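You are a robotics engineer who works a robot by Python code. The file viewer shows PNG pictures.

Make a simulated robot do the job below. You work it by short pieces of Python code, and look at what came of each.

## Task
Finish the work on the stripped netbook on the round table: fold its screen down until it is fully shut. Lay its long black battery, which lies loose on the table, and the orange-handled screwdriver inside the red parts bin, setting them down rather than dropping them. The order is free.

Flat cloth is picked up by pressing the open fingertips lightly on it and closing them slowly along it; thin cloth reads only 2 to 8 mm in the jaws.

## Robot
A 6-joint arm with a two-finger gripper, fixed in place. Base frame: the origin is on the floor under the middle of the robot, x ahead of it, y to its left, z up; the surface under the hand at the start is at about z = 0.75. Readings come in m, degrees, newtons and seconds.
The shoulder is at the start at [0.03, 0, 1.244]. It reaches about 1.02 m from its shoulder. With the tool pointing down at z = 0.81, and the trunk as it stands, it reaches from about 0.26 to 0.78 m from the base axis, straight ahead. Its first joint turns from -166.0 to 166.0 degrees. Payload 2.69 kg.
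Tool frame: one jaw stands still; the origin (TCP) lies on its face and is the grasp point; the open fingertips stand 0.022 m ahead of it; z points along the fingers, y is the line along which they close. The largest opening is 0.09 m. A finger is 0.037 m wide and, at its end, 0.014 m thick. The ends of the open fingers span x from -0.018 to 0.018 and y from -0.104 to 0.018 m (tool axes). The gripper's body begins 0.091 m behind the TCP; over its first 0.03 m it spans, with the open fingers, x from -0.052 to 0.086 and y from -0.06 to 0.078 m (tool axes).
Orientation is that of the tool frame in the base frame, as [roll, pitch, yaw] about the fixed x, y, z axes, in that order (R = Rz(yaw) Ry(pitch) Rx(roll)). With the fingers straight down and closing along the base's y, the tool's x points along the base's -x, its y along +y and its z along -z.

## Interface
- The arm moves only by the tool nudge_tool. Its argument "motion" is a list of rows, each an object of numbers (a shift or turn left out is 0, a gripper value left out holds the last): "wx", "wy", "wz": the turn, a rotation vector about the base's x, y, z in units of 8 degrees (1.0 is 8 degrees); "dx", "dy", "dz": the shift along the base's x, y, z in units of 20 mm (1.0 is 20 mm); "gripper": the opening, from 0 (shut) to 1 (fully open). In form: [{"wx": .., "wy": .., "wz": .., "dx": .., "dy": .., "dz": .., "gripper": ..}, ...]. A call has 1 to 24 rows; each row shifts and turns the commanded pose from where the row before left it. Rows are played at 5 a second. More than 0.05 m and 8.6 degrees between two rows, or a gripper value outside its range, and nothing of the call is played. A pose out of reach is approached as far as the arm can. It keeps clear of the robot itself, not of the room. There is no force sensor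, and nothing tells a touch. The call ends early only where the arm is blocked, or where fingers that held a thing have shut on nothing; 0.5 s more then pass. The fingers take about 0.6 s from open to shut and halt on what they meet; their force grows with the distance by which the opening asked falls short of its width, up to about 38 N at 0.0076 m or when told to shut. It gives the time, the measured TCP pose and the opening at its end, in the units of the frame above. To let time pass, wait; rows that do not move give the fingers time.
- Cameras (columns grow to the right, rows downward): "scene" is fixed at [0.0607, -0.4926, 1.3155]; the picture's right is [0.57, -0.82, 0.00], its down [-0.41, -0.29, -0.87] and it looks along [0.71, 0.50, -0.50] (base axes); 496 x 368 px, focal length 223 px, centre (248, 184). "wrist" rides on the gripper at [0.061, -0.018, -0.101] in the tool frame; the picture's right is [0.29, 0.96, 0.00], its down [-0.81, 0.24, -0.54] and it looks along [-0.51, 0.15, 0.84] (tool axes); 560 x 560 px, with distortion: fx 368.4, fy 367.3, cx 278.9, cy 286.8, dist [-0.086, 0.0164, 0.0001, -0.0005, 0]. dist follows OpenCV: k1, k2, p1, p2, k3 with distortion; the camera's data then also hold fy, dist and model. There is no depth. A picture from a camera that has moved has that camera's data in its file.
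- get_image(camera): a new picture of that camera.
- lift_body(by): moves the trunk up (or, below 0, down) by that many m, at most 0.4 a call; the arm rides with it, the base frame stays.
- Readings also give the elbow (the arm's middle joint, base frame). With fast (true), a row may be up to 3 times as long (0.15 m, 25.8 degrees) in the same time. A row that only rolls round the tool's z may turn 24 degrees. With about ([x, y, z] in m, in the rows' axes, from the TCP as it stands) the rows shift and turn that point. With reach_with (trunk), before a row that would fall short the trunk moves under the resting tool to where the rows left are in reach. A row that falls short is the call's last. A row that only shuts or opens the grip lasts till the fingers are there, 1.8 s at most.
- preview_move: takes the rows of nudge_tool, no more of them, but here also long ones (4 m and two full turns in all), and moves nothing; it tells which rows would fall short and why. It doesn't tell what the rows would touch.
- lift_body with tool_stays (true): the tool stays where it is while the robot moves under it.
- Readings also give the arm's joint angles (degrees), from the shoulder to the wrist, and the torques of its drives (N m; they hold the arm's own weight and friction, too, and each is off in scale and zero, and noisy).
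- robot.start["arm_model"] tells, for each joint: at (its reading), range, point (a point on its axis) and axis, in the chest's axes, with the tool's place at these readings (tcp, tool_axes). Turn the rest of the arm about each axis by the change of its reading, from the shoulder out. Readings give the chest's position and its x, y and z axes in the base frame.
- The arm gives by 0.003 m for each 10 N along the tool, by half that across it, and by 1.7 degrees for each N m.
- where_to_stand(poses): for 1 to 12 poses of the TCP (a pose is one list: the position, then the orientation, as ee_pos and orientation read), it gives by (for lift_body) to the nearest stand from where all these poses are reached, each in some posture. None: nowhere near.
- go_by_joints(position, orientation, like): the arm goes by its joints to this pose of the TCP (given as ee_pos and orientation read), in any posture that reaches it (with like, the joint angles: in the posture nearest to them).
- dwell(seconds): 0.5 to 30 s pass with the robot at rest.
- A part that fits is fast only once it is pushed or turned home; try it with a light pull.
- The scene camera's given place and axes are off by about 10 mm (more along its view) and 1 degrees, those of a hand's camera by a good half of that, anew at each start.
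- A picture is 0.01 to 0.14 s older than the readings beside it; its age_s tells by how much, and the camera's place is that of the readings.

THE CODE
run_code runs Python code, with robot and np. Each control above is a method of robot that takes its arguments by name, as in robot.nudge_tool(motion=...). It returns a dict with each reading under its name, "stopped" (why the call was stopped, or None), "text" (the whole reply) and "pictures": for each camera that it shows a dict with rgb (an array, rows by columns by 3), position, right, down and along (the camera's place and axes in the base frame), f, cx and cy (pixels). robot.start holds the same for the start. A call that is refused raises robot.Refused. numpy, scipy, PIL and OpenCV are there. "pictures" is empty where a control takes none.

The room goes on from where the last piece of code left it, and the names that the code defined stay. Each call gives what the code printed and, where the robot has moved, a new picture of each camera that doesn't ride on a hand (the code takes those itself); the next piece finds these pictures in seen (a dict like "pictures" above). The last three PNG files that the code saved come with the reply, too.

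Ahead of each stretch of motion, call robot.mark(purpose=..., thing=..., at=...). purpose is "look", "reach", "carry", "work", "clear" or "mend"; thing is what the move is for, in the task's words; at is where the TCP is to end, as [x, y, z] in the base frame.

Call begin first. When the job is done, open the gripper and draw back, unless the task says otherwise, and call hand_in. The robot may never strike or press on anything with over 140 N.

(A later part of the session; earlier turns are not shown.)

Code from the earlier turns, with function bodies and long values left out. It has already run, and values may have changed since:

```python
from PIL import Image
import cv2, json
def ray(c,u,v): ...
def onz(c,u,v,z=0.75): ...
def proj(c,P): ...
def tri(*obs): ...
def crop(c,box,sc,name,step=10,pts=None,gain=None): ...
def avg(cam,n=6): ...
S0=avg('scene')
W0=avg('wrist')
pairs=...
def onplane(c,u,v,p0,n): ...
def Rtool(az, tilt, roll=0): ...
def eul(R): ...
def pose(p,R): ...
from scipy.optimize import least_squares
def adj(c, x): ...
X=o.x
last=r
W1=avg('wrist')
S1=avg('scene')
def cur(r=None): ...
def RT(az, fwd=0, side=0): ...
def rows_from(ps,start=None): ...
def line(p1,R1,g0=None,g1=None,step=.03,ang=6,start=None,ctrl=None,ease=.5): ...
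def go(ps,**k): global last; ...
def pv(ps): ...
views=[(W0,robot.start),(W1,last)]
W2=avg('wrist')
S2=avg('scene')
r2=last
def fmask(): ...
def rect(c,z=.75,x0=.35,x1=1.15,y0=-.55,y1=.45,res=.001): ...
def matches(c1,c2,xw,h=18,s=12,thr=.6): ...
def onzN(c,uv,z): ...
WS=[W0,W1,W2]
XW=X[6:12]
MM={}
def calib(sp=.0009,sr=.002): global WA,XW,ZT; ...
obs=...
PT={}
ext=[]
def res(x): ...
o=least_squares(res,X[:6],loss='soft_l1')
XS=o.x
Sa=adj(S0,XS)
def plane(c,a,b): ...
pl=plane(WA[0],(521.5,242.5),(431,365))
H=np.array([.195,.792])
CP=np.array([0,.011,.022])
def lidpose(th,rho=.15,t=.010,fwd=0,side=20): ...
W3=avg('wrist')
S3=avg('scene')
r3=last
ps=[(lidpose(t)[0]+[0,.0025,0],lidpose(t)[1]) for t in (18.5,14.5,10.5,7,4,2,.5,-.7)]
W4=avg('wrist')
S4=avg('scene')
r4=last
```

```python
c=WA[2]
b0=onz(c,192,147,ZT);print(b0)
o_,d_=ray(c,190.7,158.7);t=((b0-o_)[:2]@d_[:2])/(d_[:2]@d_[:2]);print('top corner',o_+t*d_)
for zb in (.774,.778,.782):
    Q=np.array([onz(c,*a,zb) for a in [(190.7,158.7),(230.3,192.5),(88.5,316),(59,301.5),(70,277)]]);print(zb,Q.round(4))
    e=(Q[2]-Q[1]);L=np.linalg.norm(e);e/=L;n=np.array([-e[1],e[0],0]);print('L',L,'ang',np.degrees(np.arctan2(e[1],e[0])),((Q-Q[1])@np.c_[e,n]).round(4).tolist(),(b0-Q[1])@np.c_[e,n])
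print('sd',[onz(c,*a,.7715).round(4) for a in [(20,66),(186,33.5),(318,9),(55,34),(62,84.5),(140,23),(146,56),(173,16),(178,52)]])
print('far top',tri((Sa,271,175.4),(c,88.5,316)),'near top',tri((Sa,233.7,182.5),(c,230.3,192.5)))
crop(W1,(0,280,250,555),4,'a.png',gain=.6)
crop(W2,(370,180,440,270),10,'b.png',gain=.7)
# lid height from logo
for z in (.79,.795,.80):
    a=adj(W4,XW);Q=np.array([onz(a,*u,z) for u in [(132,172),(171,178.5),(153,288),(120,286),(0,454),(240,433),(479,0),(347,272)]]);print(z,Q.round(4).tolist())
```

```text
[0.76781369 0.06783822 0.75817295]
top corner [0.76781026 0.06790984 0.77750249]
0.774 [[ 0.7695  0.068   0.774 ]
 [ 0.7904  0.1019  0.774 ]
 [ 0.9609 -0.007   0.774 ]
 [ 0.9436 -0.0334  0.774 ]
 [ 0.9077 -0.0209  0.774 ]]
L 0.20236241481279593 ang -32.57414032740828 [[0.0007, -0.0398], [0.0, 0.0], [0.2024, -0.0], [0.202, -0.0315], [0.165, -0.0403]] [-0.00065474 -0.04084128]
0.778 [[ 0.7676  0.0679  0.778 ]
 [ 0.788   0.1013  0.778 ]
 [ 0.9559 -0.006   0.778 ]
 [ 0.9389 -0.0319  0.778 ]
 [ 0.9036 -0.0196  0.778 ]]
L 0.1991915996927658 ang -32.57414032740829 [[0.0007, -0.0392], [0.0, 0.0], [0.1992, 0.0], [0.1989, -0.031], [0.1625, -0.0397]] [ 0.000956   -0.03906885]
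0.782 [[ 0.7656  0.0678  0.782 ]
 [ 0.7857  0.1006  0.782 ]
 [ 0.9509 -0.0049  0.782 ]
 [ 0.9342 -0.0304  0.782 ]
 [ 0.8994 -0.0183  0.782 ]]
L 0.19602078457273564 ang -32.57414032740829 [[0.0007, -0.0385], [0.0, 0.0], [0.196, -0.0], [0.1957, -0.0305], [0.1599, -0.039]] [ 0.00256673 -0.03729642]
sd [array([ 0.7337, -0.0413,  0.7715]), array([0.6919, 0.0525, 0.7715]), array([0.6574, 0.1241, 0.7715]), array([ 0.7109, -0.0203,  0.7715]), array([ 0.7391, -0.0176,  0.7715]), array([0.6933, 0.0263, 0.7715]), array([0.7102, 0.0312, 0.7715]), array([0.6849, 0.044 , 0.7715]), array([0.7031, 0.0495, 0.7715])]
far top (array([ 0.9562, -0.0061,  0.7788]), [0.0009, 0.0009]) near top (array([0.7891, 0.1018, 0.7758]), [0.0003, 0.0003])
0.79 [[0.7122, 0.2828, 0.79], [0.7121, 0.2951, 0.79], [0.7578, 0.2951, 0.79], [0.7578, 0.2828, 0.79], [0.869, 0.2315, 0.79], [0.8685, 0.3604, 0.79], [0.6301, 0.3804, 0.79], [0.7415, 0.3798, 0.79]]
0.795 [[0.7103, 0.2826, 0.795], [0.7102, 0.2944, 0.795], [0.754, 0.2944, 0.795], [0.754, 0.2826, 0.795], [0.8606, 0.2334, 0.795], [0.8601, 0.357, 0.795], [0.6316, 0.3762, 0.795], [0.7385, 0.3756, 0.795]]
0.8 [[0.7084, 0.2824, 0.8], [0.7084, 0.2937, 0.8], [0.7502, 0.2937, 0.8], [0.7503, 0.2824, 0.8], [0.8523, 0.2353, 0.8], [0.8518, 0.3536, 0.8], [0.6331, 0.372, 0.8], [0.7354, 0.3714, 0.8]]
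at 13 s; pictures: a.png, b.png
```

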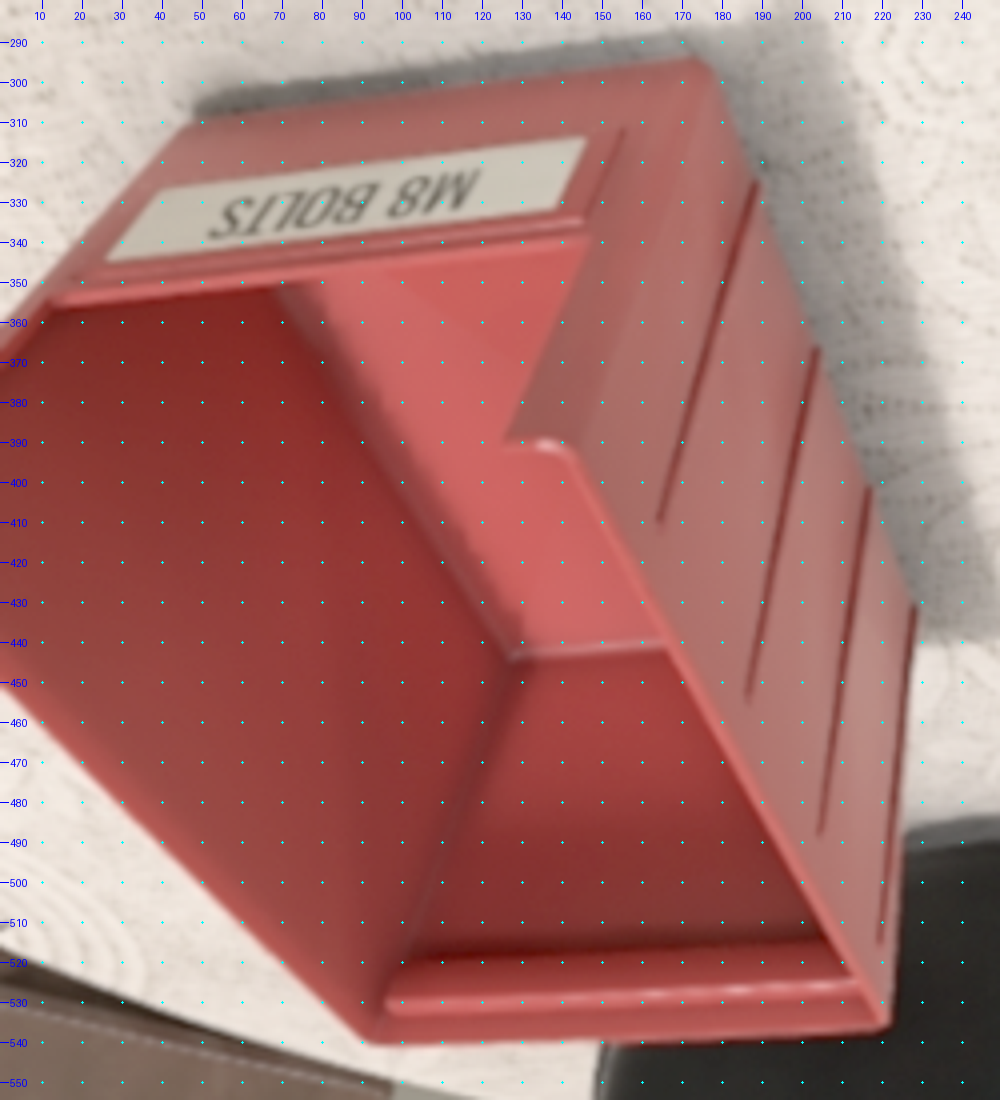

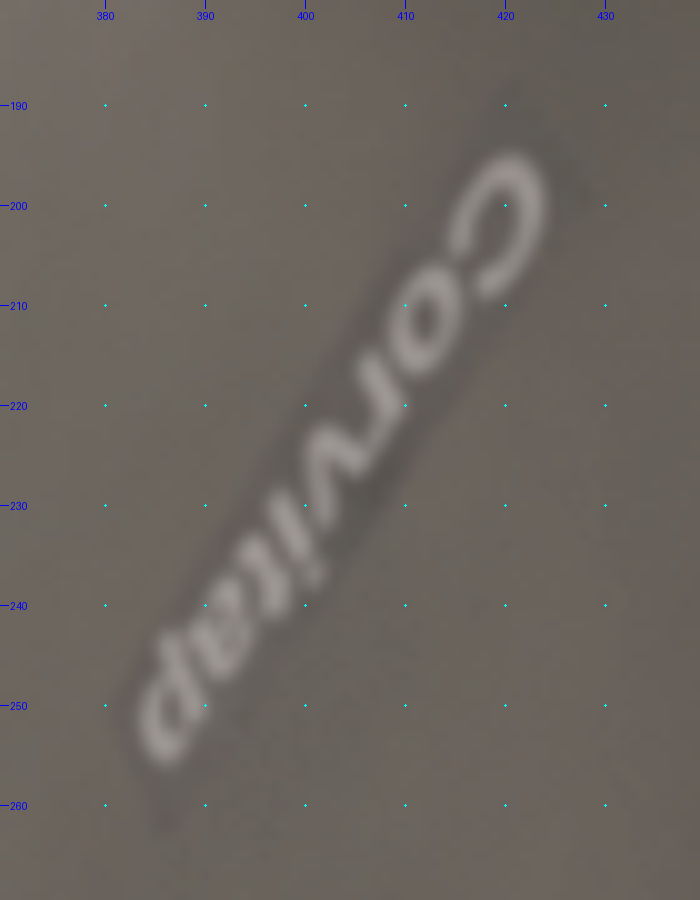

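```python
def intool(c,r):
    p,R=cur(r);d=dict(c);d['position']=R.T@(c['position']-p)
    for k in('right','down','along'): d[k]=R.T@c[k]
    return d
CT=intool(adj(W3,XW),r3);print(CT['position'])
for a in [(88,178),(80,158),(58,145),(35,149),(15,150),(0,157),(80,178),(46,236),(15,232),(328,220),(355,310),(410,328),(438,400),(520,559)]: print(a,onplane(CT,*a,[.018,0,0],[1,0,0]).round(4))
for a in [(85,247),(75,268),(47,334),(23,335)]: print(a,onplane(CT,*a,[-.017,0,0],[1,0,0]).round(4))
n=[0,np.cos(np.radians(5)),np.sin(np.radians(5))]
print('logo len',np.linalg.norm(onplane(WA[2],421,194,PT['logo'],n)-onplane(WA[2],385.3,256.3,PT['logo'],n)),[np.linalg.norm(onz(adj(W4,XW),152,180,z)-onz(adj(W4,XW),136,284,z)) for z in(.79,.795,.8,.805)])
crop(W3,(0,130,130,380),4,'a.png',gain=.6)
SS=[(S0,robot.start),(S1,views[1][1]),(S2,r2),(S3,r3),(S4,r4)]
ST=[intool(adj(s,XS),r) for s,r in SS]
print('led',tri((ST[0],286,77),(ST[1],279,161.5),(ST[2],233.7,133.7),(ST[3],203,143.3),(ST[4],201.5,152)))
print('box top near',tri((ST[0],282,66),(ST[1],274.5,157),(ST[2],229.5,131.5),(ST[3],200,141),(ST[4],198.5,150)))
print('box top far',tri((ST[0],290.5,65),(ST[1],282,152.5),(ST[2],236.5,128),(ST[3],207,138),(ST[4],205.5,147)))
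print('box bot near',tri((ST[0],281.5,88),(ST[1],273.5,171),(ST[2],229.5,141.5),(ST[3],198.5,150),(ST[4],197,158.5)))
print('prot end',tri((ST[0],228,48),(ST[1],229,130),(ST[2],201,109),(ST[3],179.5,117)))
print('cam',tri((ST[0],253.5,78),(ST[1],251,167),(ST[2],212.5,138),(ST[3],184.5,142)))
print('tip',tri((ST[0],257,135),(ST[1],255,199.5),(ST[2],220.5,158),(ST[3],188.5,160.5),(ST[4],187,168.3)))
crop(S0,(220,20,320,145),9,'b.png',gain=0.6)
```

```text
[ 0.05889916 -0.02347367 -0.09756302]
(88, 178) [ 0.018  -0.0623 -0.0032]
(80, 158) [ 0.018  -0.07    0.0093]
(58, 145) [ 0.018  -0.0792  0.0148]
(35, 149) [ 0.018  -0.0817  0.0067]
(15, 150) [ 0.018  -0.0846  0.0022]
(0, 157) [ 0.018  -0.0842 -0.005 ]
(80, 178) [ 0.018  -0.0638 -0.0045]
(46, 236) [ 0.018  -0.0566 -0.0351]
(15, 232) [ 0.018  -0.0618 -0.0365]
(328, 220) [0.018  0.0076 0.0178]
(355, 310) [ 0.018   0.0076 -0.0328]
(410, 328) [ 0.018   0.0209 -0.0343]
(438, 400) [ 0.018   0.0197 -0.055 ]
(520, 559) [ 0.018   0.0219 -0.0805]
(85, 247) [-0.017  -0.0709  0.0178]
(75, 268) [-0.017  -0.0683  0.0042]
(47, 334) [-0.017  -0.0619 -0.0266]
(23, 335) [-0.017  -0.0669 -0.0288]
logo len 0.03881672858426365 [np.float64(0.04262769600949468), np.float64(0.040861075953170914), np.float64(0.039094455896847145), np.float64(0.03732783584052349)]
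led (array([ 0.0003, -0.0573, -0.1148]), [0.0006, 0.0029, 0.0019, 0.0014, 0.001])
box top near (array([ 0.0245, -0.058 , -0.1353]), [0.0006, 0.0019, 0.0017, 0.0006, 0.0003])
box top far (array([-0.0176, -0.057 , -0.1354]), [0.0015, 0.0031, 0.0024, 0.003, 0.0018])
box bot near (array([ 0.0309, -0.0635, -0.0964]), [0.0019, 0.0022, 0.0035, 0.0021, 0.0024])
prot end (array([ 0.0142,  0.0942, -0.1688]), [0.0014, 0.0028, 0.0011, 0.0022])
cam (array([ 0.0695, -0.017 , -0.1138]), [0.0026, 0.0036, 0.0021, 0.0042])
tip (array([0.011 , 0.0051, 0.0227]), [0.0011, 0.0033, 0.0017, 0.0022, 0.0042])
at 13 s; pictures: a.png, b.png
```

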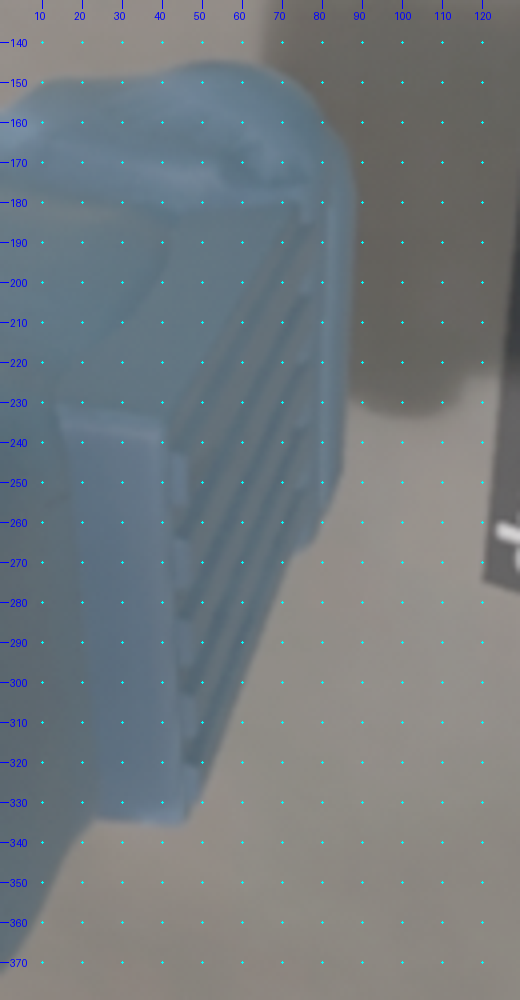

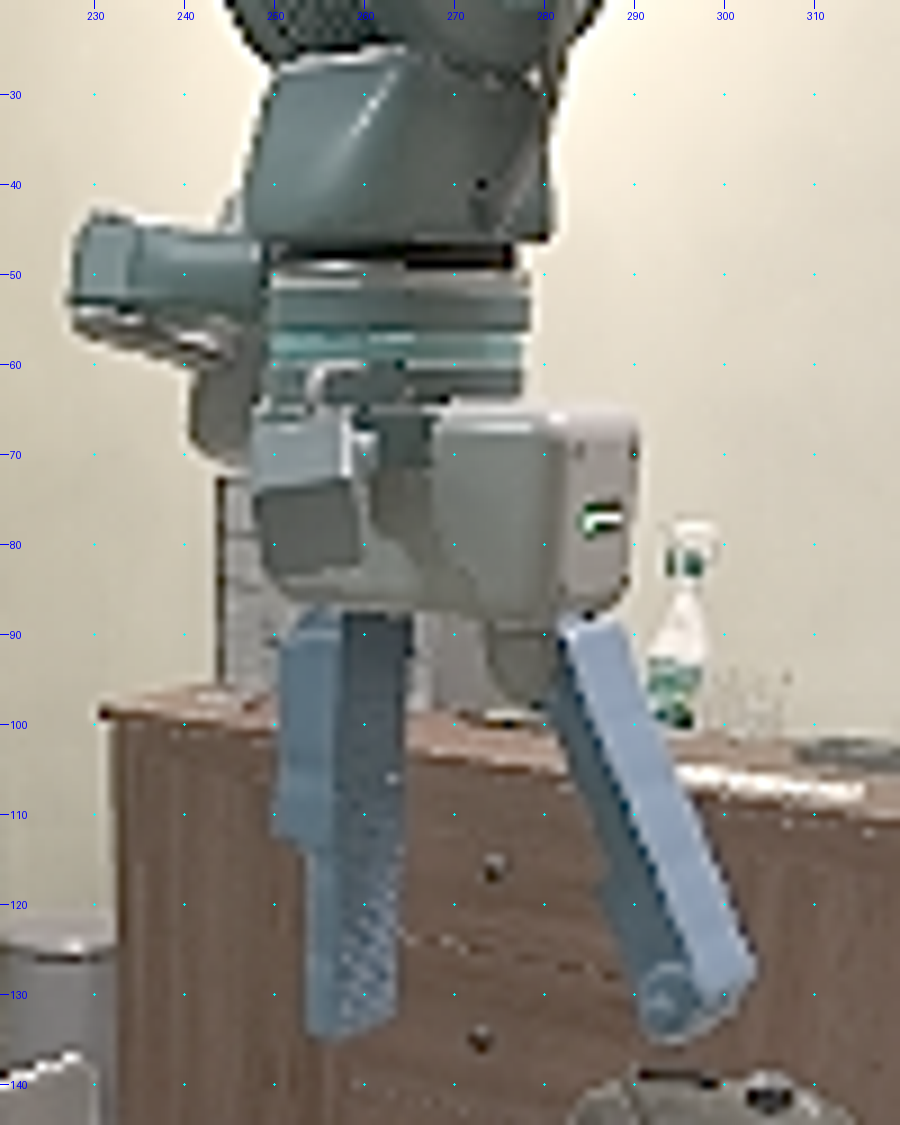

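```python
print('cyl open',onplane(ST[0],293,130.3,[.018,0,0],[1,0,0]),onplane(ST[0],257,135,[.018,0,0],[1,0,0]))
BA=-32.6;be=np.array([np.cos(np.radians(BA)),np.sin(np.radians(BA)),0]);bn=np.array([-be[1],be[0],0]);B0=np.array([.788,.1013,0])
print('conn',[((onz(WA[2],*a,.763)-B0)@np.c_[be,bn]).round(4) for a in [(130,205),(113,225),(175,163)]])
RB=RT(BA,14,6)
hov=B0+.048*be+.006*bn+[0,0,.84]
robot.mark(purpose='clear',thing='netbook screen',at=[.735,.31,.87])
ps=line(hov,RB,.67,.6,step=.025,ang=5,ctrl=[[.727,.325,.93],hov+[-.01,.03,.06]])
print(len(ps),np.array([q[0] for q in ps]).round(3))
robot.mark(purpose='reach',thing='long black battery',at=[float(v) for v in B0+.052*be+[0,0,.786]])
go(ps)
W5=avg('wrist');S5=avg('scene');r5=last
crop(W5,(0,0,560,560),2,'a.png',step=20,gain=.8)
crop(S5,(150,100,290,210),9,'b.png',gain=0.7)
```

```text
cyl open [ 0.018      -0.096506   -0.00869569] [ 0.018      -0.00031005  0.02087772]
conn [array([ 0.0724, -0.0421]), array([ 0.0988, -0.0404]), array([ 0.0179, -0.0406])]
13 [[0.728 0.326 0.842]
 [0.731 0.318 0.86 ]
 [0.738 0.302 0.876]
 [0.747 0.28  0.887]
 [0.758 0.254 0.893]
 [0.77  0.227 0.895]
 [0.782 0.199 0.894]
 [0.794 0.171 0.889]
 [0.805 0.146 0.883]
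 [0.815 0.123 0.874]
 [0.823 0.103 0.864]
 [0.829 0.089 0.852]
 [0.832 0.08  0.84 ]]
clock: 16.3
ee_pos: [0.8267, 0.0802, 0.8304]
orientation: [172.3, 13.9, 145.9]
grip_width: 0.0557
joint angles: [-6.6, 63.2, 0.0, 52.8, -4.2, 48.1, 42.1]
joint torques: [0.84, -30.71, 0.1, -10.79, -0.62, -0.11, 0.08]
elbow: [0.4043, 0.0431, 1.1901]
joints allow a turn about the tool's z of: [130.0, -210.0]
trunk travel left (down, up): [-0.113, 0.427]
chest position: [0.0054, 0.001, 1.0428]
chest axes: [[1.0, 0.0, -0.0043], [0.0, 1.0, -0.0004], [0.0043, 0.0004, 1.0]]
err mm [-5.  -0.3 -9.6] deg [ 1.23 -0.81  0.36]
at 16 s; pictures: scene, a.png, b.png
```

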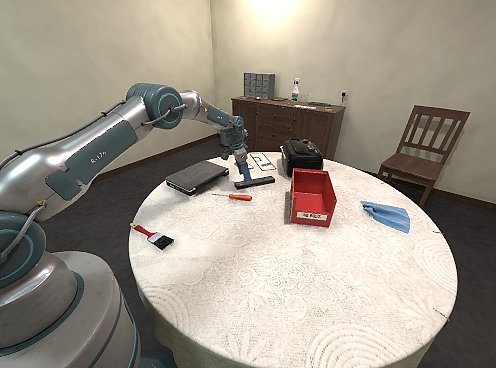

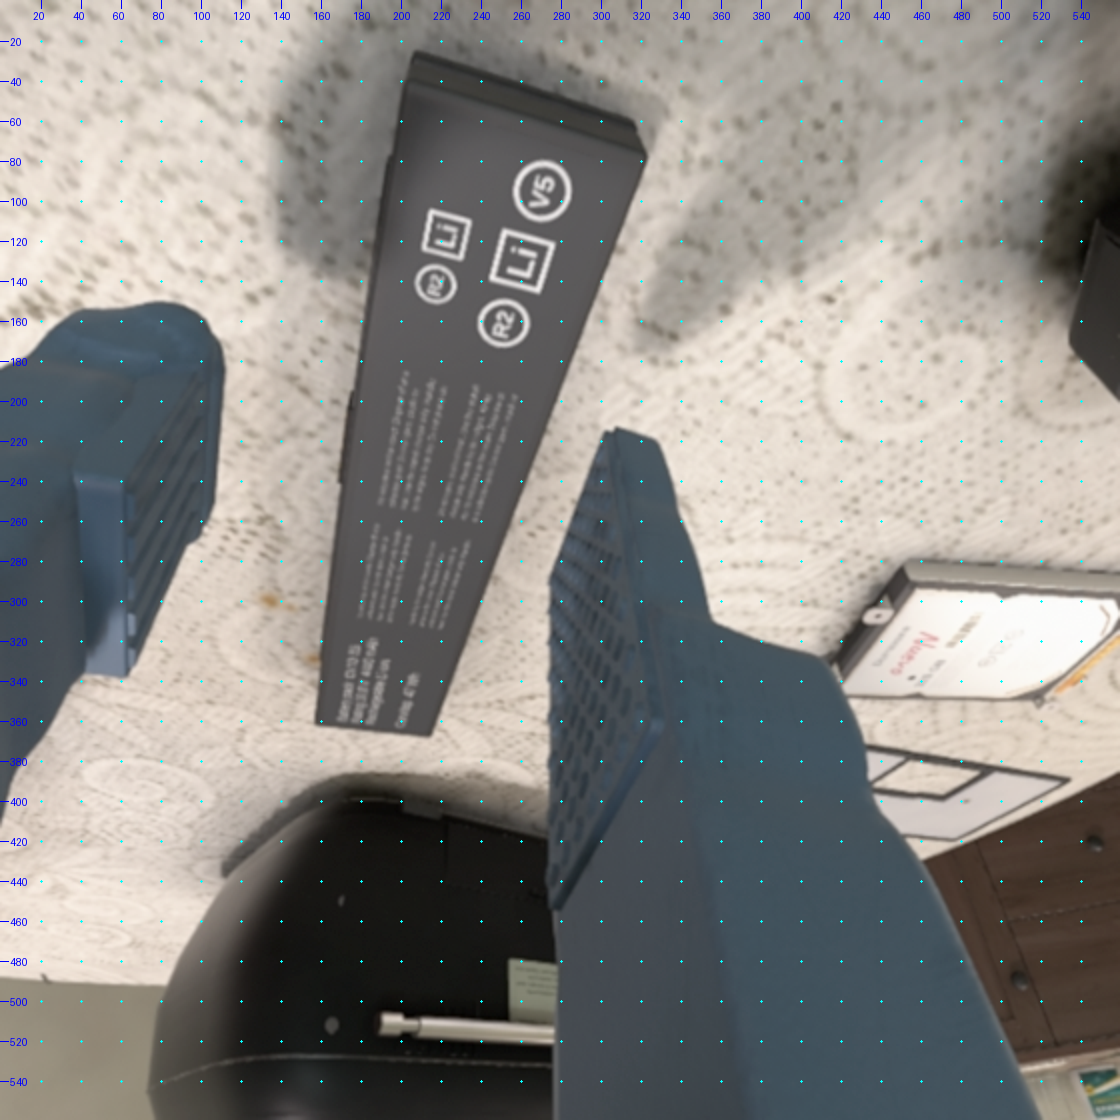

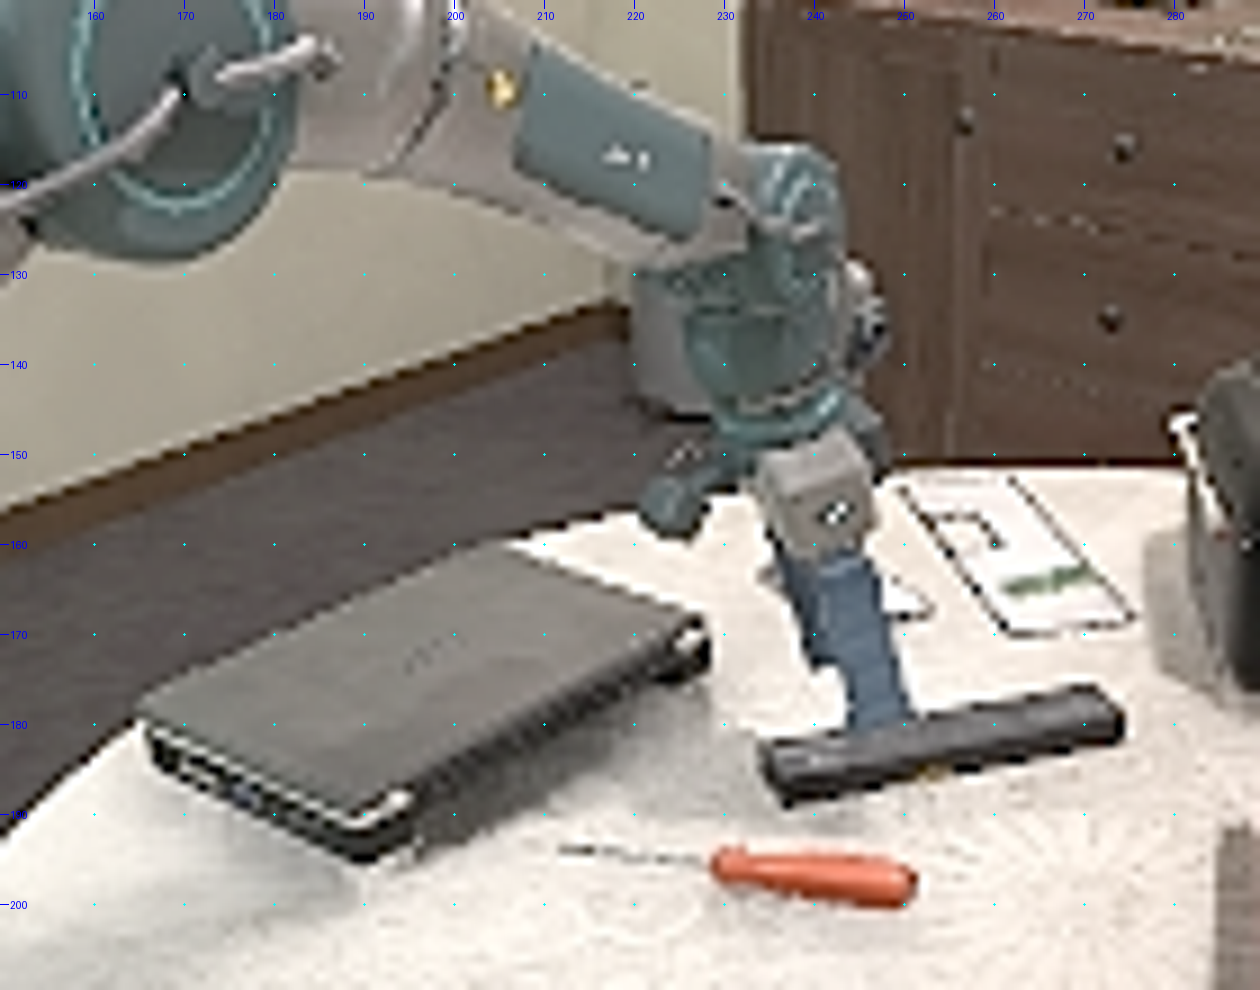

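```python
WS=[W0,W1,W2,W5];calib()
for k,a,b in [('nearR bot',(192,147),(207,24)),('nearR top',(190.7,158.7),(202.5,41.5)),('nearL top',(230.3,192.5),(323.5,78.5)),('farL top',(88.5,316),(215,368)),('V5',(207,189.3),(270.5,94.5)),('R2',(184,210),(251.3,161)),('r2',(173.5,195.3),(217,141.5))]:
    P,e=tri((WA[2],*a),(WA[3],*b));print(k,P,e,((P-B0)@np.c_[be,bn]).round(4))
for a in [(112,183),(103,160),(82,150),(58,153),(38,154),(12,178)]: print(a,onplane(CT,*a,[.018,0,0],[1,0,0]).round(4),onplane(CT,*a,[.0165,0,0],[1,0,0]).round(4))
Image.fromarray(np.concatenate([s['rgb'][168:200,158:202] for s in (S0,S4,S5)],1)).resize((44*3*12,32*12),Image.NEAREST).save('a.png')
```

```text
{(0, 1): 188, (0, 2): 9, (1, 2): 8, (1, 3): 1, (2, 3): 1}
[-0.0046 -0.0025  0.0035 -0.0109  0.0166 -0.0084] 0.7582 0.22372567792794298 [-0.2 -0.2  0.   0.2 -1.1 -0.6  0.9 -1.4  2.1 -1.   1.4  0.4  0.1  0.5
  0.   0.1 -0.1 -0.3 -0.6 -0.8  0.   0.2 -0.1 -0.1  0.4  0.3 -0.3 -0.1
  0.   0.   0.   0.   0.   0.   0. ]
nearR bot [0.7704 0.0698 0.7496] [0.0021, 0.0021] [ 0.0021 -0.036 ]
nearR top [0.7716 0.0696 0.7674] [0.0018, 0.0018] [ 0.0033 -0.0355]
nearL top [0.7954 0.1056 0.7638] [0.0022, 0.0022] [0.0039 0.0076]
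farL top [ 0.9761 -0.0095  0.7632] [0.0013, 0.0013] [0.2182 0.008 ]
V5 [0.7956 0.0861 0.765 ] [0.0019, 0.0019] [ 0.0146 -0.0087]
R2 [0.8232 0.0706 0.7587] [0.0013, 0.0013] [ 0.0462 -0.0069]
r2 [0.8086 0.0605 0.7624] [0.0014, 0.0014] [ 0.0393 -0.0233]
(112, 183) [ 0.018  -0.0563 -0.0021] [ 0.0165 -0.0575  0.0014]
(103, 160) [ 0.018  -0.0647  0.0128] [ 0.0165 -0.0662  0.0168]
(82, 150) [ 0.018  -0.0726  0.0162] [ 0.0165 -0.0744  0.0204]
(58, 153) [ 0.018  -0.076   0.0085] [ 0.0165 -0.0779  0.0123]
(38, 154) [ 0.018  -0.0792  0.0037] [ 0.0165 -0.0812  0.0074]
(12, 178) [ 0.018  -0.0752 -0.0148] [ 0.0165 -0.0771 -0.0118]
at 16 s; pictures: a.png
```

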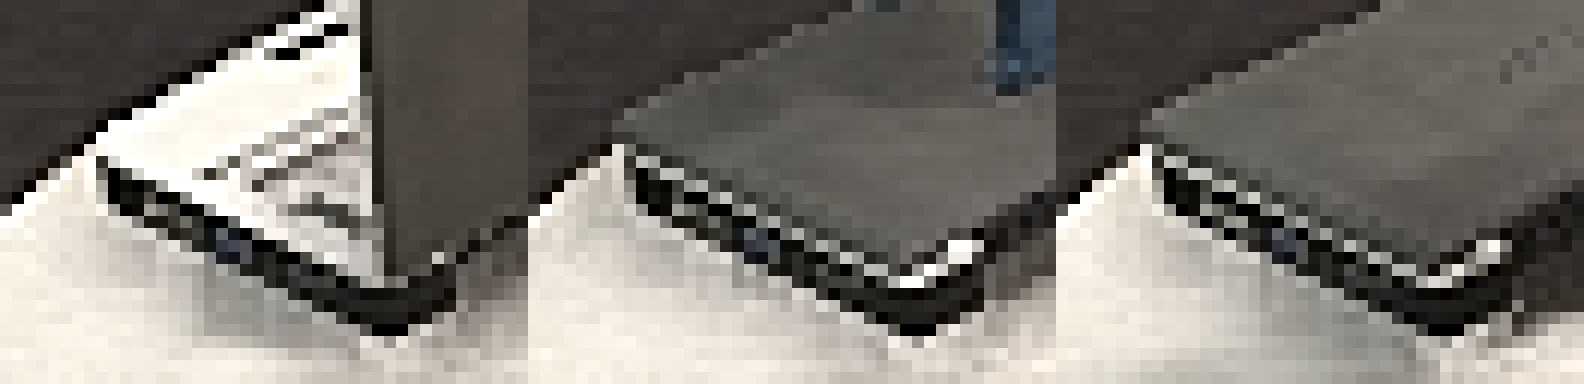

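```python
OB=dict(obs)
OB.update({'batc':[(0,387,304.5),(2,192,147),(3,207,24)],'bt1':[(2,190.7,158.7),(3,202.5,41.5)],'bt2':[(2,230.3,192.5),(3,323.5,78.5)],'bt3':[(2,88.5,316),(3,215,368)],'bt4':[(2,207,189.3),(3,270.5,94.5)],'bt5':[(2,184,210),(3,251.3,161)],'bt6':[(2,173.5,195.3),(3,217,141.5)]})
def tri0(obs):
    A=np.zeros((3,3));b=np.zeros(3)
    for c,u,v in obs:
        o,d=ray(c,u,v);M=(np.eye(3)-np.outer(d,d))/(o[2]-.7)**2;A+=M;b+=M@o
    return np.linalg.solve(A,b)
def calib(sp=.0009,sr=.002,fw=2):
    global XW,ZT,WA,PT
    print({k:len(v) for k,v in MM.items() if len(v)})
    p0,R0=cur(robot.start); fP=np.array([[.016,0,.022],[-.016,0,.022]])@R0.T+p0; fU=np.array([[301.5,215],[273.5,288]])
    n=len(WS)
    def cams(x): return [adj(adj(WS[i],x[:6]),x[7+6*i:13+6*i]) for i in range(n)]
    def res(x,keep=None):
        C=cams(x);r=[]
        for (i,j),m in MM.items():
            if len(m)>0: r.append(((onzN(C[i],m[:,:2],x[6])-onzN(C[j],m[:,2:],x[6]))[:,:2]).ravel()/.0004)
        P={k:tri0([(C[i],a,b) for i,a,b in v]) for k,v in OB.items()}
        if keep is not None: keep.update(P)
        for k,v in OB.items():
            for i,a,b in v: r.append((proj(C[i],P[k])[0]-[a,b])/1.)
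        z=np.array([P[k][2] for k in P if k.startswith('bt')]);r.append((z-z.mean())/.001)
        r+=[(proj(adj(W0,x[:6]),fP)-fU).ravel()/fw,x[:3]/.004,x[3:6]/.008,[(x[6]-.75)/.006]]
        for i in range(n): r+=[x[7+6*i:10+6*i]/sp,x[10+6*i:13+6*i]/sr]
        return np.concatenate(r)
    x0=np.zeros(7+6*n);x0[:6]=XW;x0[6]=.755
    o=least_squares(res,x0,loss='soft_l1',x_scale=.001);XW=o.x[:6];ZT=o.x[6];WA=cams(o.x);PT={};res(o.x,PT)
    print(XW.round(4),ZT.round(4),np.sqrt(np.mean(o.fun**2)),o.fun[-6*n-11:].round(1),'sd',np.sqrt(np.diag(np.linalg.inv(o.jac.T@o.jac)))[:7].round(4))
def matches2(a1,a2,h=11,s=6,thr=.65):
    (i1,m1),(i2,m2)=rect(a1,ZT),rect(a2,ZT)
    def hp(i):
        g=np.log(i.mean(2)+5).astype(np.float32);return cv2.GaussianBlur(g,(0,0),1.)-cv2.GaussianBlur(g,(0,0),3)
    g1,g2=hp(i1),hp(i2);out=[]
    for y in range(40,960,14):
        for x in range(40,760,14):
            if m1[y-h-3:y+h+4,x-h-3:x+h+4].all() and m2[y-h-3:y+h+4,x-h-3:x+h+4].all():
                r=cv2.matchTemplate(g2[y-h-s:y+h+s+1,x-h-s:x+h+s+1],g1[y-h:y+h+1,x-h:x+h+1],cv2.TM_CCOEFF_NORMED)
                j,i=np.unravel_index(r.argmax(),r.shape)
                if r[j,i]>thr and 0<i<2*s and 0<j<2*s:
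                    di=.5*(r[j,i-1]-r[j,i+1])/(r[j,i-1]-2*r[j,i]+r[j,i+1]);dj=.5*(r[j-1,i]-r[j+1,i])/(r[j-1,i]-2*r[j,i]+r[j+1,i])
                    P1=np.array([.35+x*.001,-.55+y*.001,ZT]);P2=P1+[(i-s+di)*.001,(j-s+dj)*.001,0]
                    out.append(np.r_[proj(a1,P1)[0],proj(a2,P2)[0]])
    out=np.array(out)
    return out[::max(1,len(out)//100)]
def rematch():
    global MM
    MM={(i,j):matches2(WA[i],WA[j]) for i in range(len(WA)) for j in range(i+1,len(WA))}
MM.pop((1,3));MM.pop((2,3))
calib();rematch();calib()
for k in PT: print(k,PT[k].round(4))
```

```text
{(0, 1): 188, (0, 2): 9, (1, 2): 8}
[-0.0047 -0.0031  0.0076 -0.0137  0.0187 -0.0095] 0.7539 0.3378608566237903 [ 0.1 -0.9 -0.2  0.6 -1.2 -0.8  1.9 -1.7  2.3 -1.2  0.7  0.1 -0.1  0.2
 -0.1  0.1 -0.1 -0.1 -0.1 -0.4  0.5 -0.  -0.2  0.7  0.2  0.6 -0.4  0.6
  0.3 -0.8  0.2  0.1 -0.3 -0.3 -0.2] sd [0.0007 0.0009 0.0032 0.0028 0.0029 0.004  0.0032]
{(0, 1): 102, (0, 2): 41, (0, 3): 7, (1, 2): 30, (1, 3): 9, (2, 3): 36}
[-0.0044 -0.0027  0.0071 -0.0114  0.0168 -0.0109] 0.7532 0.7881939172118986 [ 0.1 -0.8 -0.2  0.5 -1.1 -0.7  1.8 -1.4  2.1 -1.4  0.5  0.3  0.5  0.2
 -0.1  0.3  0.3 -0.5 -0.6 -0.2  0.1  0.5  0.3  0.9 -0.5  1.  -1.1  0.5
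 -0.  -0.6  0.9 -0.4  0.5 -2.  -0.9] sd [0.0006 0.0008 0.0031 0.0018 0.0026 0.0036 0.0027]
bin top far L [ 0.9088 -0.1393  0.878 ]
bin top far R [ 0.9732 -0.2721  0.8773]
bin top near L [ 0.7022 -0.2406  0.8757]
bin bot near L [ 0.7051 -0.2438  0.7547]
bin bot near R [ 0.7606 -0.3643  0.759 ]
floor far R [ 0.9615 -0.2686  0.7602]
label bl [ 0.7067 -0.2617  0.7922]
label tr [ 0.7542 -0.3561  0.8144]
sd tip [0.6602 0.1265 0.7649]
sd neck [0.6939 0.0549 0.7665]
logo [0.7291 0.1793 0.8775]
batc [0.7705 0.0705 0.7543]
bt1 [0.7716 0.0703 0.7714]
bt2 [0.7956 0.1054 0.7654]
bt3 [ 0.9645 -0.0043  0.771 ]
bt4 [0.7938 0.0862 0.7711]
bt5 [0.8165 0.0719 0.7711]
bt6 [0.8046 0.0622 0.7716]
at 16 s; pictures: none, as the robot has not moved
```

```python
OB.pop('bt2');rematch();calib()
CT=intool(adj(W3,XW),r3);print(CT['position'])
n=[0,np.cos(np.radians(5)),np.sin(np.radians(5))]
print('logo len',np.linalg.norm(onplane(WA[2],421,194.3,PT['logo'],n)-onplane(WA[2],385.3,256,PT['logo'],n)))
print('half width',onplane(WA[0],490.5,351,PT['logo'],n)-onplane(WA[0],540,260.5,PT['logo'],n),'top',onplane(WA[2],449,410,PT['logo'],n)-PT['logo'])
for z in(.018,.022,.026):
    f=lambda a:onplane(CT,*a,[0,.005,z],[0,np.sin(np.radians(1.)),1])
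    print(z,np.linalg.norm(f((149,174))-f((135,277.5))),f((143,224.5))-f((100,433)),f((143,224.5))-f((440,189)))
zb=np.mean([PT[k][2] for k in PT if k.startswith('bt')]);print(zb)
Q=np.array([onz(WA[3],*a,zb) for a in [(202.5,41.5),(323.5,78.5),(215,368),(156.5,361.5)]]);print(Q.round(4),((Q-B0)@np.c_[be,bn]).round(4),(cur()[0]-B0)@np.c_[be,bn])
for a in [(112,183),(103,160),(82,150),(58,153),(38,154),(12,178),(308,213),(328,220),(410,328)]: print(a,onplane(CT,*a,[.018,0,0],[1,0,0]).round(4),onplane(CT,*a,[.0155,0,0],[1,0,0]).round(4))
```

```text
{(0, 1): 102, (0, 2): 42, (0, 3): 7, (1, 2): 30, (1, 3): 9, (2, 3): 36}
[-0.0044 -0.0027  0.007  -0.0117  0.0166 -0.0116] 0.7534 0.9824095186053483 [ 0.1 -0.8 -0.2  0.5 -1.1 -0.7  1.8 -1.5  2.1 -1.5  0.6  0.5  0.5  0.2
 -0.1  0.2  0.2 -0.6 -0.4 -0.2  0.1  0.5  0.3  0.8 -0.7  0.9 -1.3  0.6
  0.1 -0.7  1.  -0.3  0.6 -1.7 -0.9] sd [0.0006 0.0008 0.0031 0.0019 0.0026 0.0036 0.0028]
[ 0.05738551 -0.02283064 -0.09445553]
logo len 0.03887925350030861
half width [ 0.13426971 -0.00287952  0.03291303] top [ 0.01580515 -0.0083757   0.09573464]
0.018 0.0397910441946895 [ 0.12466575  0.00957925 -0.00016718] [-0.04162129 -0.08782303  0.00153272]
0.022 0.04120030950701219 [ 0.129081    0.00991851 -0.0001731 ] [-0.04309538 -0.09093343  0.00158701]
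0.026 0.042609574819334875 [ 0.13349624  0.01025778 -0.00017902] [-0.04456946 -0.09404383  0.00164129]
0.7708975539341116
[[ 0.7718  0.0701  0.7709]
 [ 0.7937  0.1051  0.7709]
 [ 0.9653 -0.0043  0.7709]
 [ 0.9432 -0.0392  0.7709]] [[ 0.0032 -0.035 ]
 [ 0.0027  0.0063]
 [ 0.2062  0.0066]
 [ 0.2065 -0.0348]] [0.04397097 0.00307468]
(112, 183) [ 0.018  -0.0543 -0.0031] [ 0.0155 -0.0563  0.0027]
(103, 160) [ 0.018  -0.0623  0.011 ] [ 0.0155 -0.0648  0.0177]
(82, 150) [ 0.018  -0.0698  0.0143] [ 0.0155 -0.0728  0.0212]
(58, 153) [ 0.018  -0.0731  0.0068] [ 0.0155 -0.0763  0.0133]
(38, 154) [ 0.018  -0.0761  0.0023] [ 0.0155 -0.0795  0.0084]
(12, 178) [ 0.018  -0.0724 -0.0154] [ 0.0155 -0.0755 -0.0104]
(308, 213) [0.018  0.0002 0.0172] [0.0155 0.0017 0.0243]
(328, 220) [0.018  0.007  0.0165] [0.0155 0.0089 0.0235]
(410, 328) [ 0.018   0.02   -0.0335] [ 0.0155  0.0227 -0.0296]
at 16 s; pictures: none, as the robot has not moved
```

```python
RB=RT(BA,12,6)
G=B0+.058*be+.0110*bn+[0,0,.780]
robot.mark(purpose='reach',thing='long black battery',at=[float(v) for v in G])
go(line(G,RB,step=.009,ctrl=[G+[0,0,.035]+.002*bn],ease=.8))
W6=avg('wrist');S6=avg('scene');r6=last
crop(W6,(0,0,560,560),2,'a.png',step=20,gain=.7)
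crop(S6,(210,140,290,210),12,'b.png',gain=0.7)
```

```text
clock: 18.2
ee_pos: [0.8455, 0.0807, 0.7791]
orientation: [173.9, 12.1, 146.3]
grip_width: 0.0557
joint angles: [-6.5, 73.3, 0.0, 39.3, -3.8, 53.9, 41.4]
joint torques: [0.75, -32.38, 0.41, -11.08, -0.65, -0.06, 0.13]
elbow: [0.4243, 0.0455, 1.1258]
joints allow a turn about the tool's z of: [130.0, -210.0]
trunk travel left (down, up): [-0.113, 0.427]
chest position: [0.0057, 0.001, 1.0428]
chest axes: [[1.0, 0.0, -0.0046], [0.0, 1.0, -0.0004], [0.0046, 0.0004, 1.0]]
err mm [ 2.7  1.4 -0.9] deg [-0.12 -0.12  0.17]
at 18 s; pictures: scene, a.png, b.png
```

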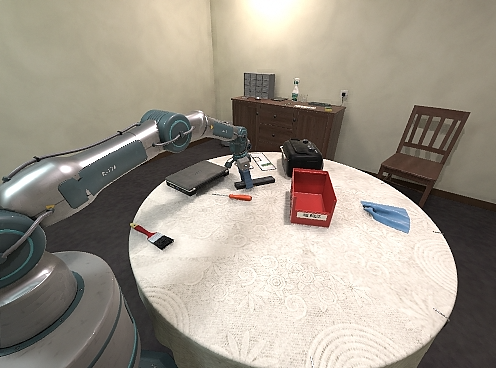

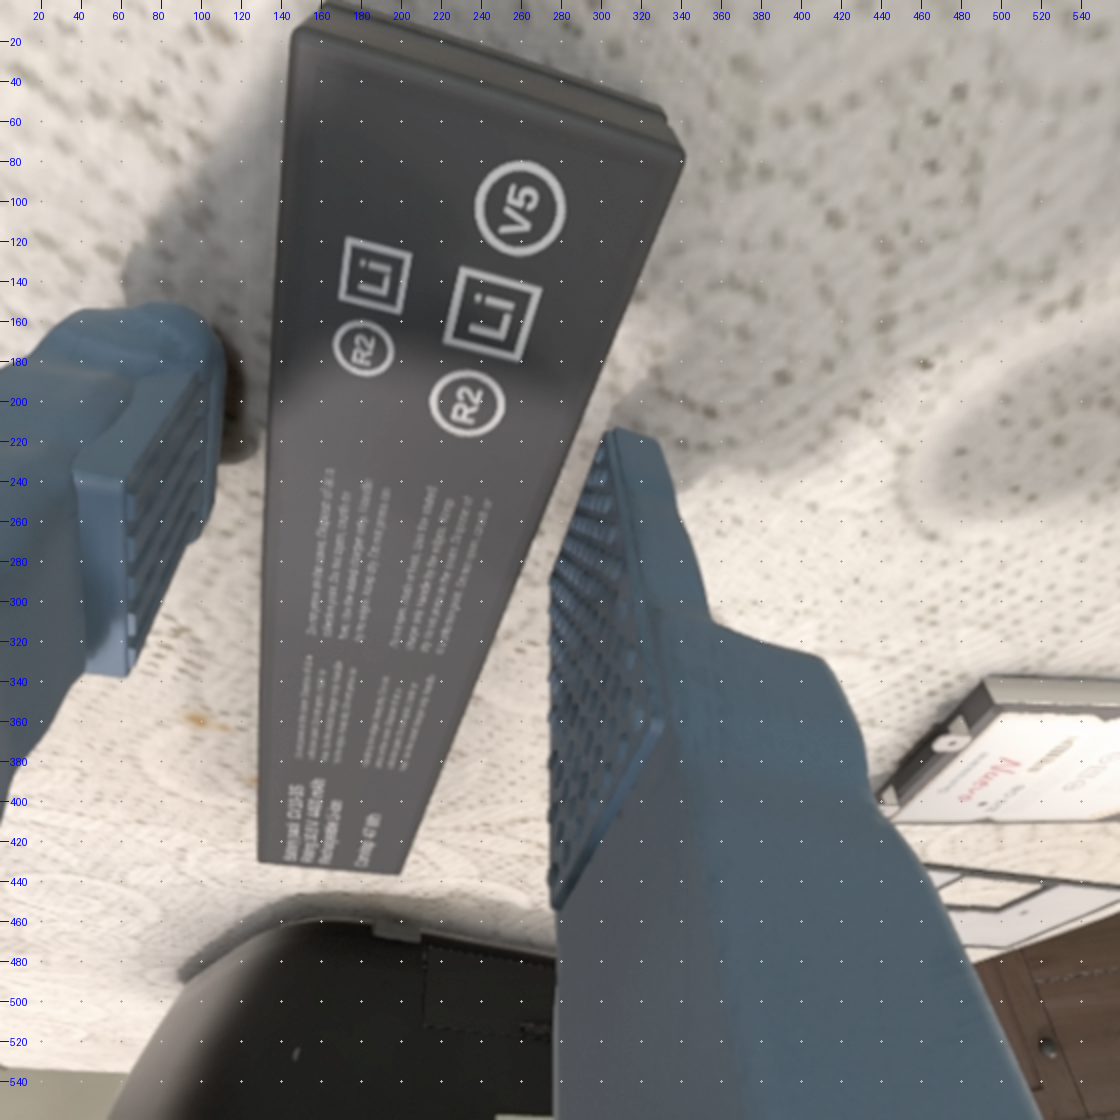

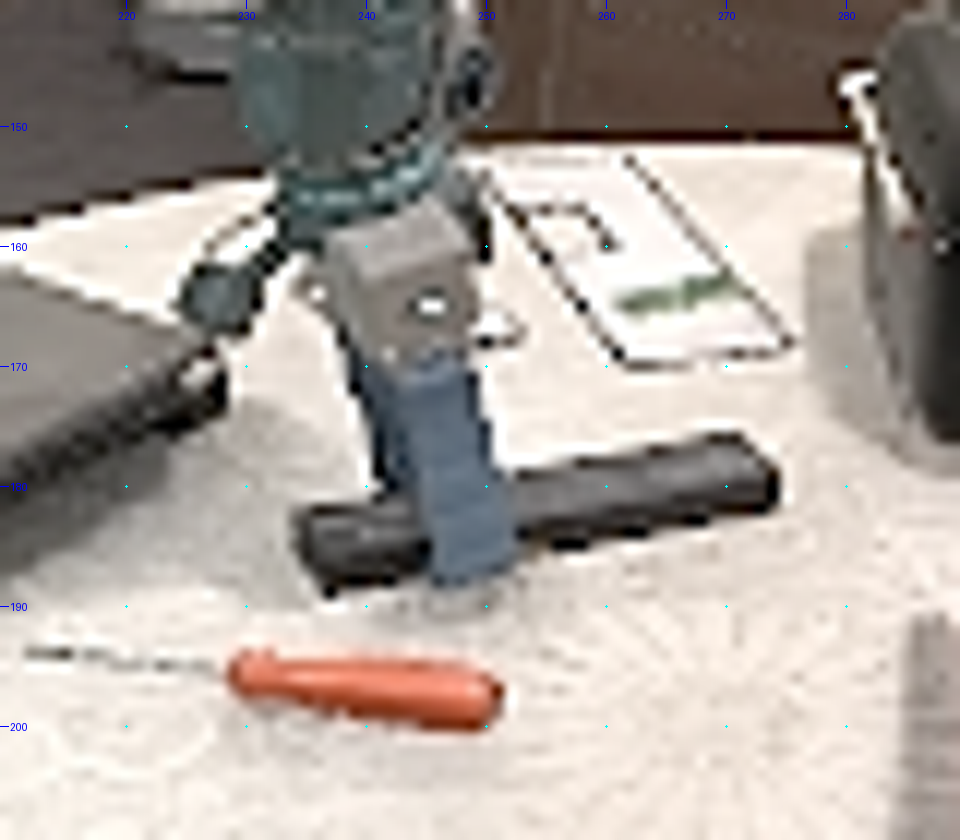

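```python
WS=[W0,W1,W2,W5,W6]
OB['bt3'].append((4,199.5,437));OB['bt4'].append((4,259.5,103.3));OB['bt5'].append((4,233,200.7));OB['bt6'].append((4,181,173.3));OB['bt7']=[(3,156.5,361.5),(4,127.8,430)]
calib();rematch();calib()
for k in PT:
    if k[:2] in('bt','ba'): print(k,PT[k].round(4))
zb=np.mean([PT[k][2] for k in PT if k.startswith('bt')]);print(zb)
Q=np.array([onz(WA[4],*a,zb) for a in [(145,14),(343,78),(199.5,437),(127.8,430)]]);print(((Q-B0)@np.c_[be,bn]).round(4),(cur()[0]-B0)@np.c_[be,bn])
CT=intool(adj(W3,XW),r3);print(CT['position'])
print('tip ray on table',onz(WA[4],305,213,ZT),'shadow',onz(WA[4],306,203,ZT),'tip',cur()[0]+cur()[1]@[.016,.001,.022])
crop(W6,(260,150,400,290),8,'a.png')
```

```text
{(0, 1): 102, (0, 2): 42, (0, 3): 7, (1, 2): 30, (1, 3): 9, (2, 3): 36}
[-0.0044 -0.0028  0.0075 -0.012   0.0169 -0.0123] 0.7528 0.9676574106538414 [ 0.1 -0.9 -0.2  0.5 -1.1 -0.7  1.9 -1.5  2.1 -1.5  0.5  0.5  0.6  0.1
 -0.2  0.3  0.1 -0.7 -0.3 -0.1  0.1  0.5  0.3  1.1 -0.8  0.9 -1.4  0.8
 -0.  -0.2  0.9 -0.3  0.7 -1.3 -0.8 -0.6  0.   0.1  0.  -0.3  0.1] sd [0.0007 0.0008 0.0033 0.0018 0.0026 0.0036 0.0027]
{(0, 1): 102, (0, 2): 41, (0, 3): 8, (0, 4): 7, (1, 2): 30, (1, 3): 10, (1, 4): 9, (2, 3): 37, (2, 4): 21, (3, 4): 89}
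[-0.0044 -0.0028  0.008  -0.0124  0.0167 -0.0103] 0.7521 1.2201659820023876 [ 0.2 -1.1 -0.2  0.5 -1.1 -0.7  2.  -1.5  2.1 -1.3  0.4  0.5  0.5  0.1
  0.   0.2 -0.  -0.5 -0.4 -0.   0.4  0.4  0.   0.9 -0.1  1.4 -0.5  0.8
 -0.  -0.6  0.4 -0.3 -0.3 -0.5 -0.2 -0.5 -0.  -0.2 -0.  -0.8 -0. ] sd [0.0006 0.0008 0.003  0.0014 0.0024 0.003  0.0024]
batc [0.7713 0.071  0.7535]
bt1 [0.7723 0.0708 0.7709]
bt3 [ 0.9645 -0.0033  0.771 ]
bt4 [0.7944 0.0867 0.7708]
bt5 [0.8169 0.0724 0.7708]
bt6 [0.8052 0.0627 0.771 ]
bt7 [ 0.9428 -0.0381  0.7707]
0.7708664412424011
[[ 0.0027 -0.0345]
 [ 0.0027  0.0069]
 [ 0.2056  0.0071]
 [ 0.2051 -0.0341]] [0.05953969 0.0136248 ]
[ 0.05695138 -0.0227636  -0.09362559]
tip ray on table [0.83980018 0.08912329 0.75211569] shadow [0.83594199 0.09029535 0.75211569] tip [0.83812968 0.0896206  0.75446057]
at 18 s; pictures: a.png
```

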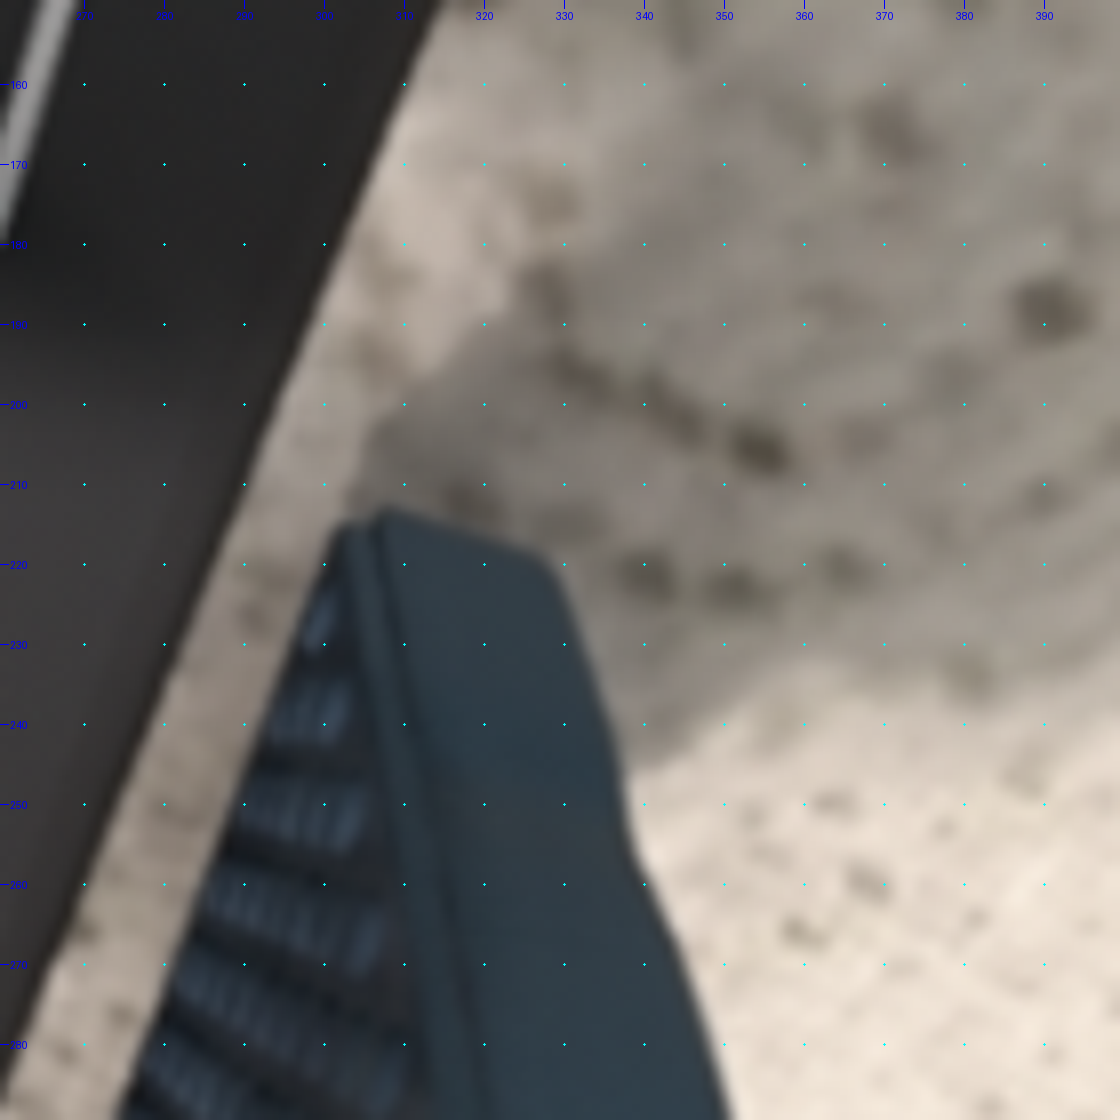

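```python
p,R=cur();d=-.005*bn+[0,0,-.0015]
go([(p+d*.5,R,.55),(p+d,R,.5),(p+d,R,.43),(p+d,R,.3)])
W7=avg('wrist');S7=avg('scene');r7=last
crop(W7,(0,0,560,560),2,'a.png',step=20,gain=.7)
crop(S7,(210,140,290,210),12,'b.png',gain=0.7)
```

```text
clock: 19.7
ee_pos: [0.8446, 0.0769, 0.7791]
orientation: [173.9, 11.7, 146.4]
grip_width: 0.0417
joint angles: [-6.1, 73.2, 0.0, 39.6, -3.2, 54.1, 40.7]
joint torques: [2.25, -30.56, -0.15, -10.5, -0.9, -0.1, 0.09]
elbow: [0.4276, 0.0422, 1.1237]
joints allow a turn about the tool's z of: [130.0, -210.0]
trunk travel left (down, up): [-0.113, 0.427]
chest position: [0.0055, 0.001, 1.0428]
chest axes: [[1.0, -0.0001, -0.0044], [0.0001, 1.0, -0.0005], [0.0044, 0.0005, 1.0]]
err mm [1.8 0.4 1.5] deg [0.22 0.33 0.1 ]
at 20 s; pictures: scene, a.png, b.png
```

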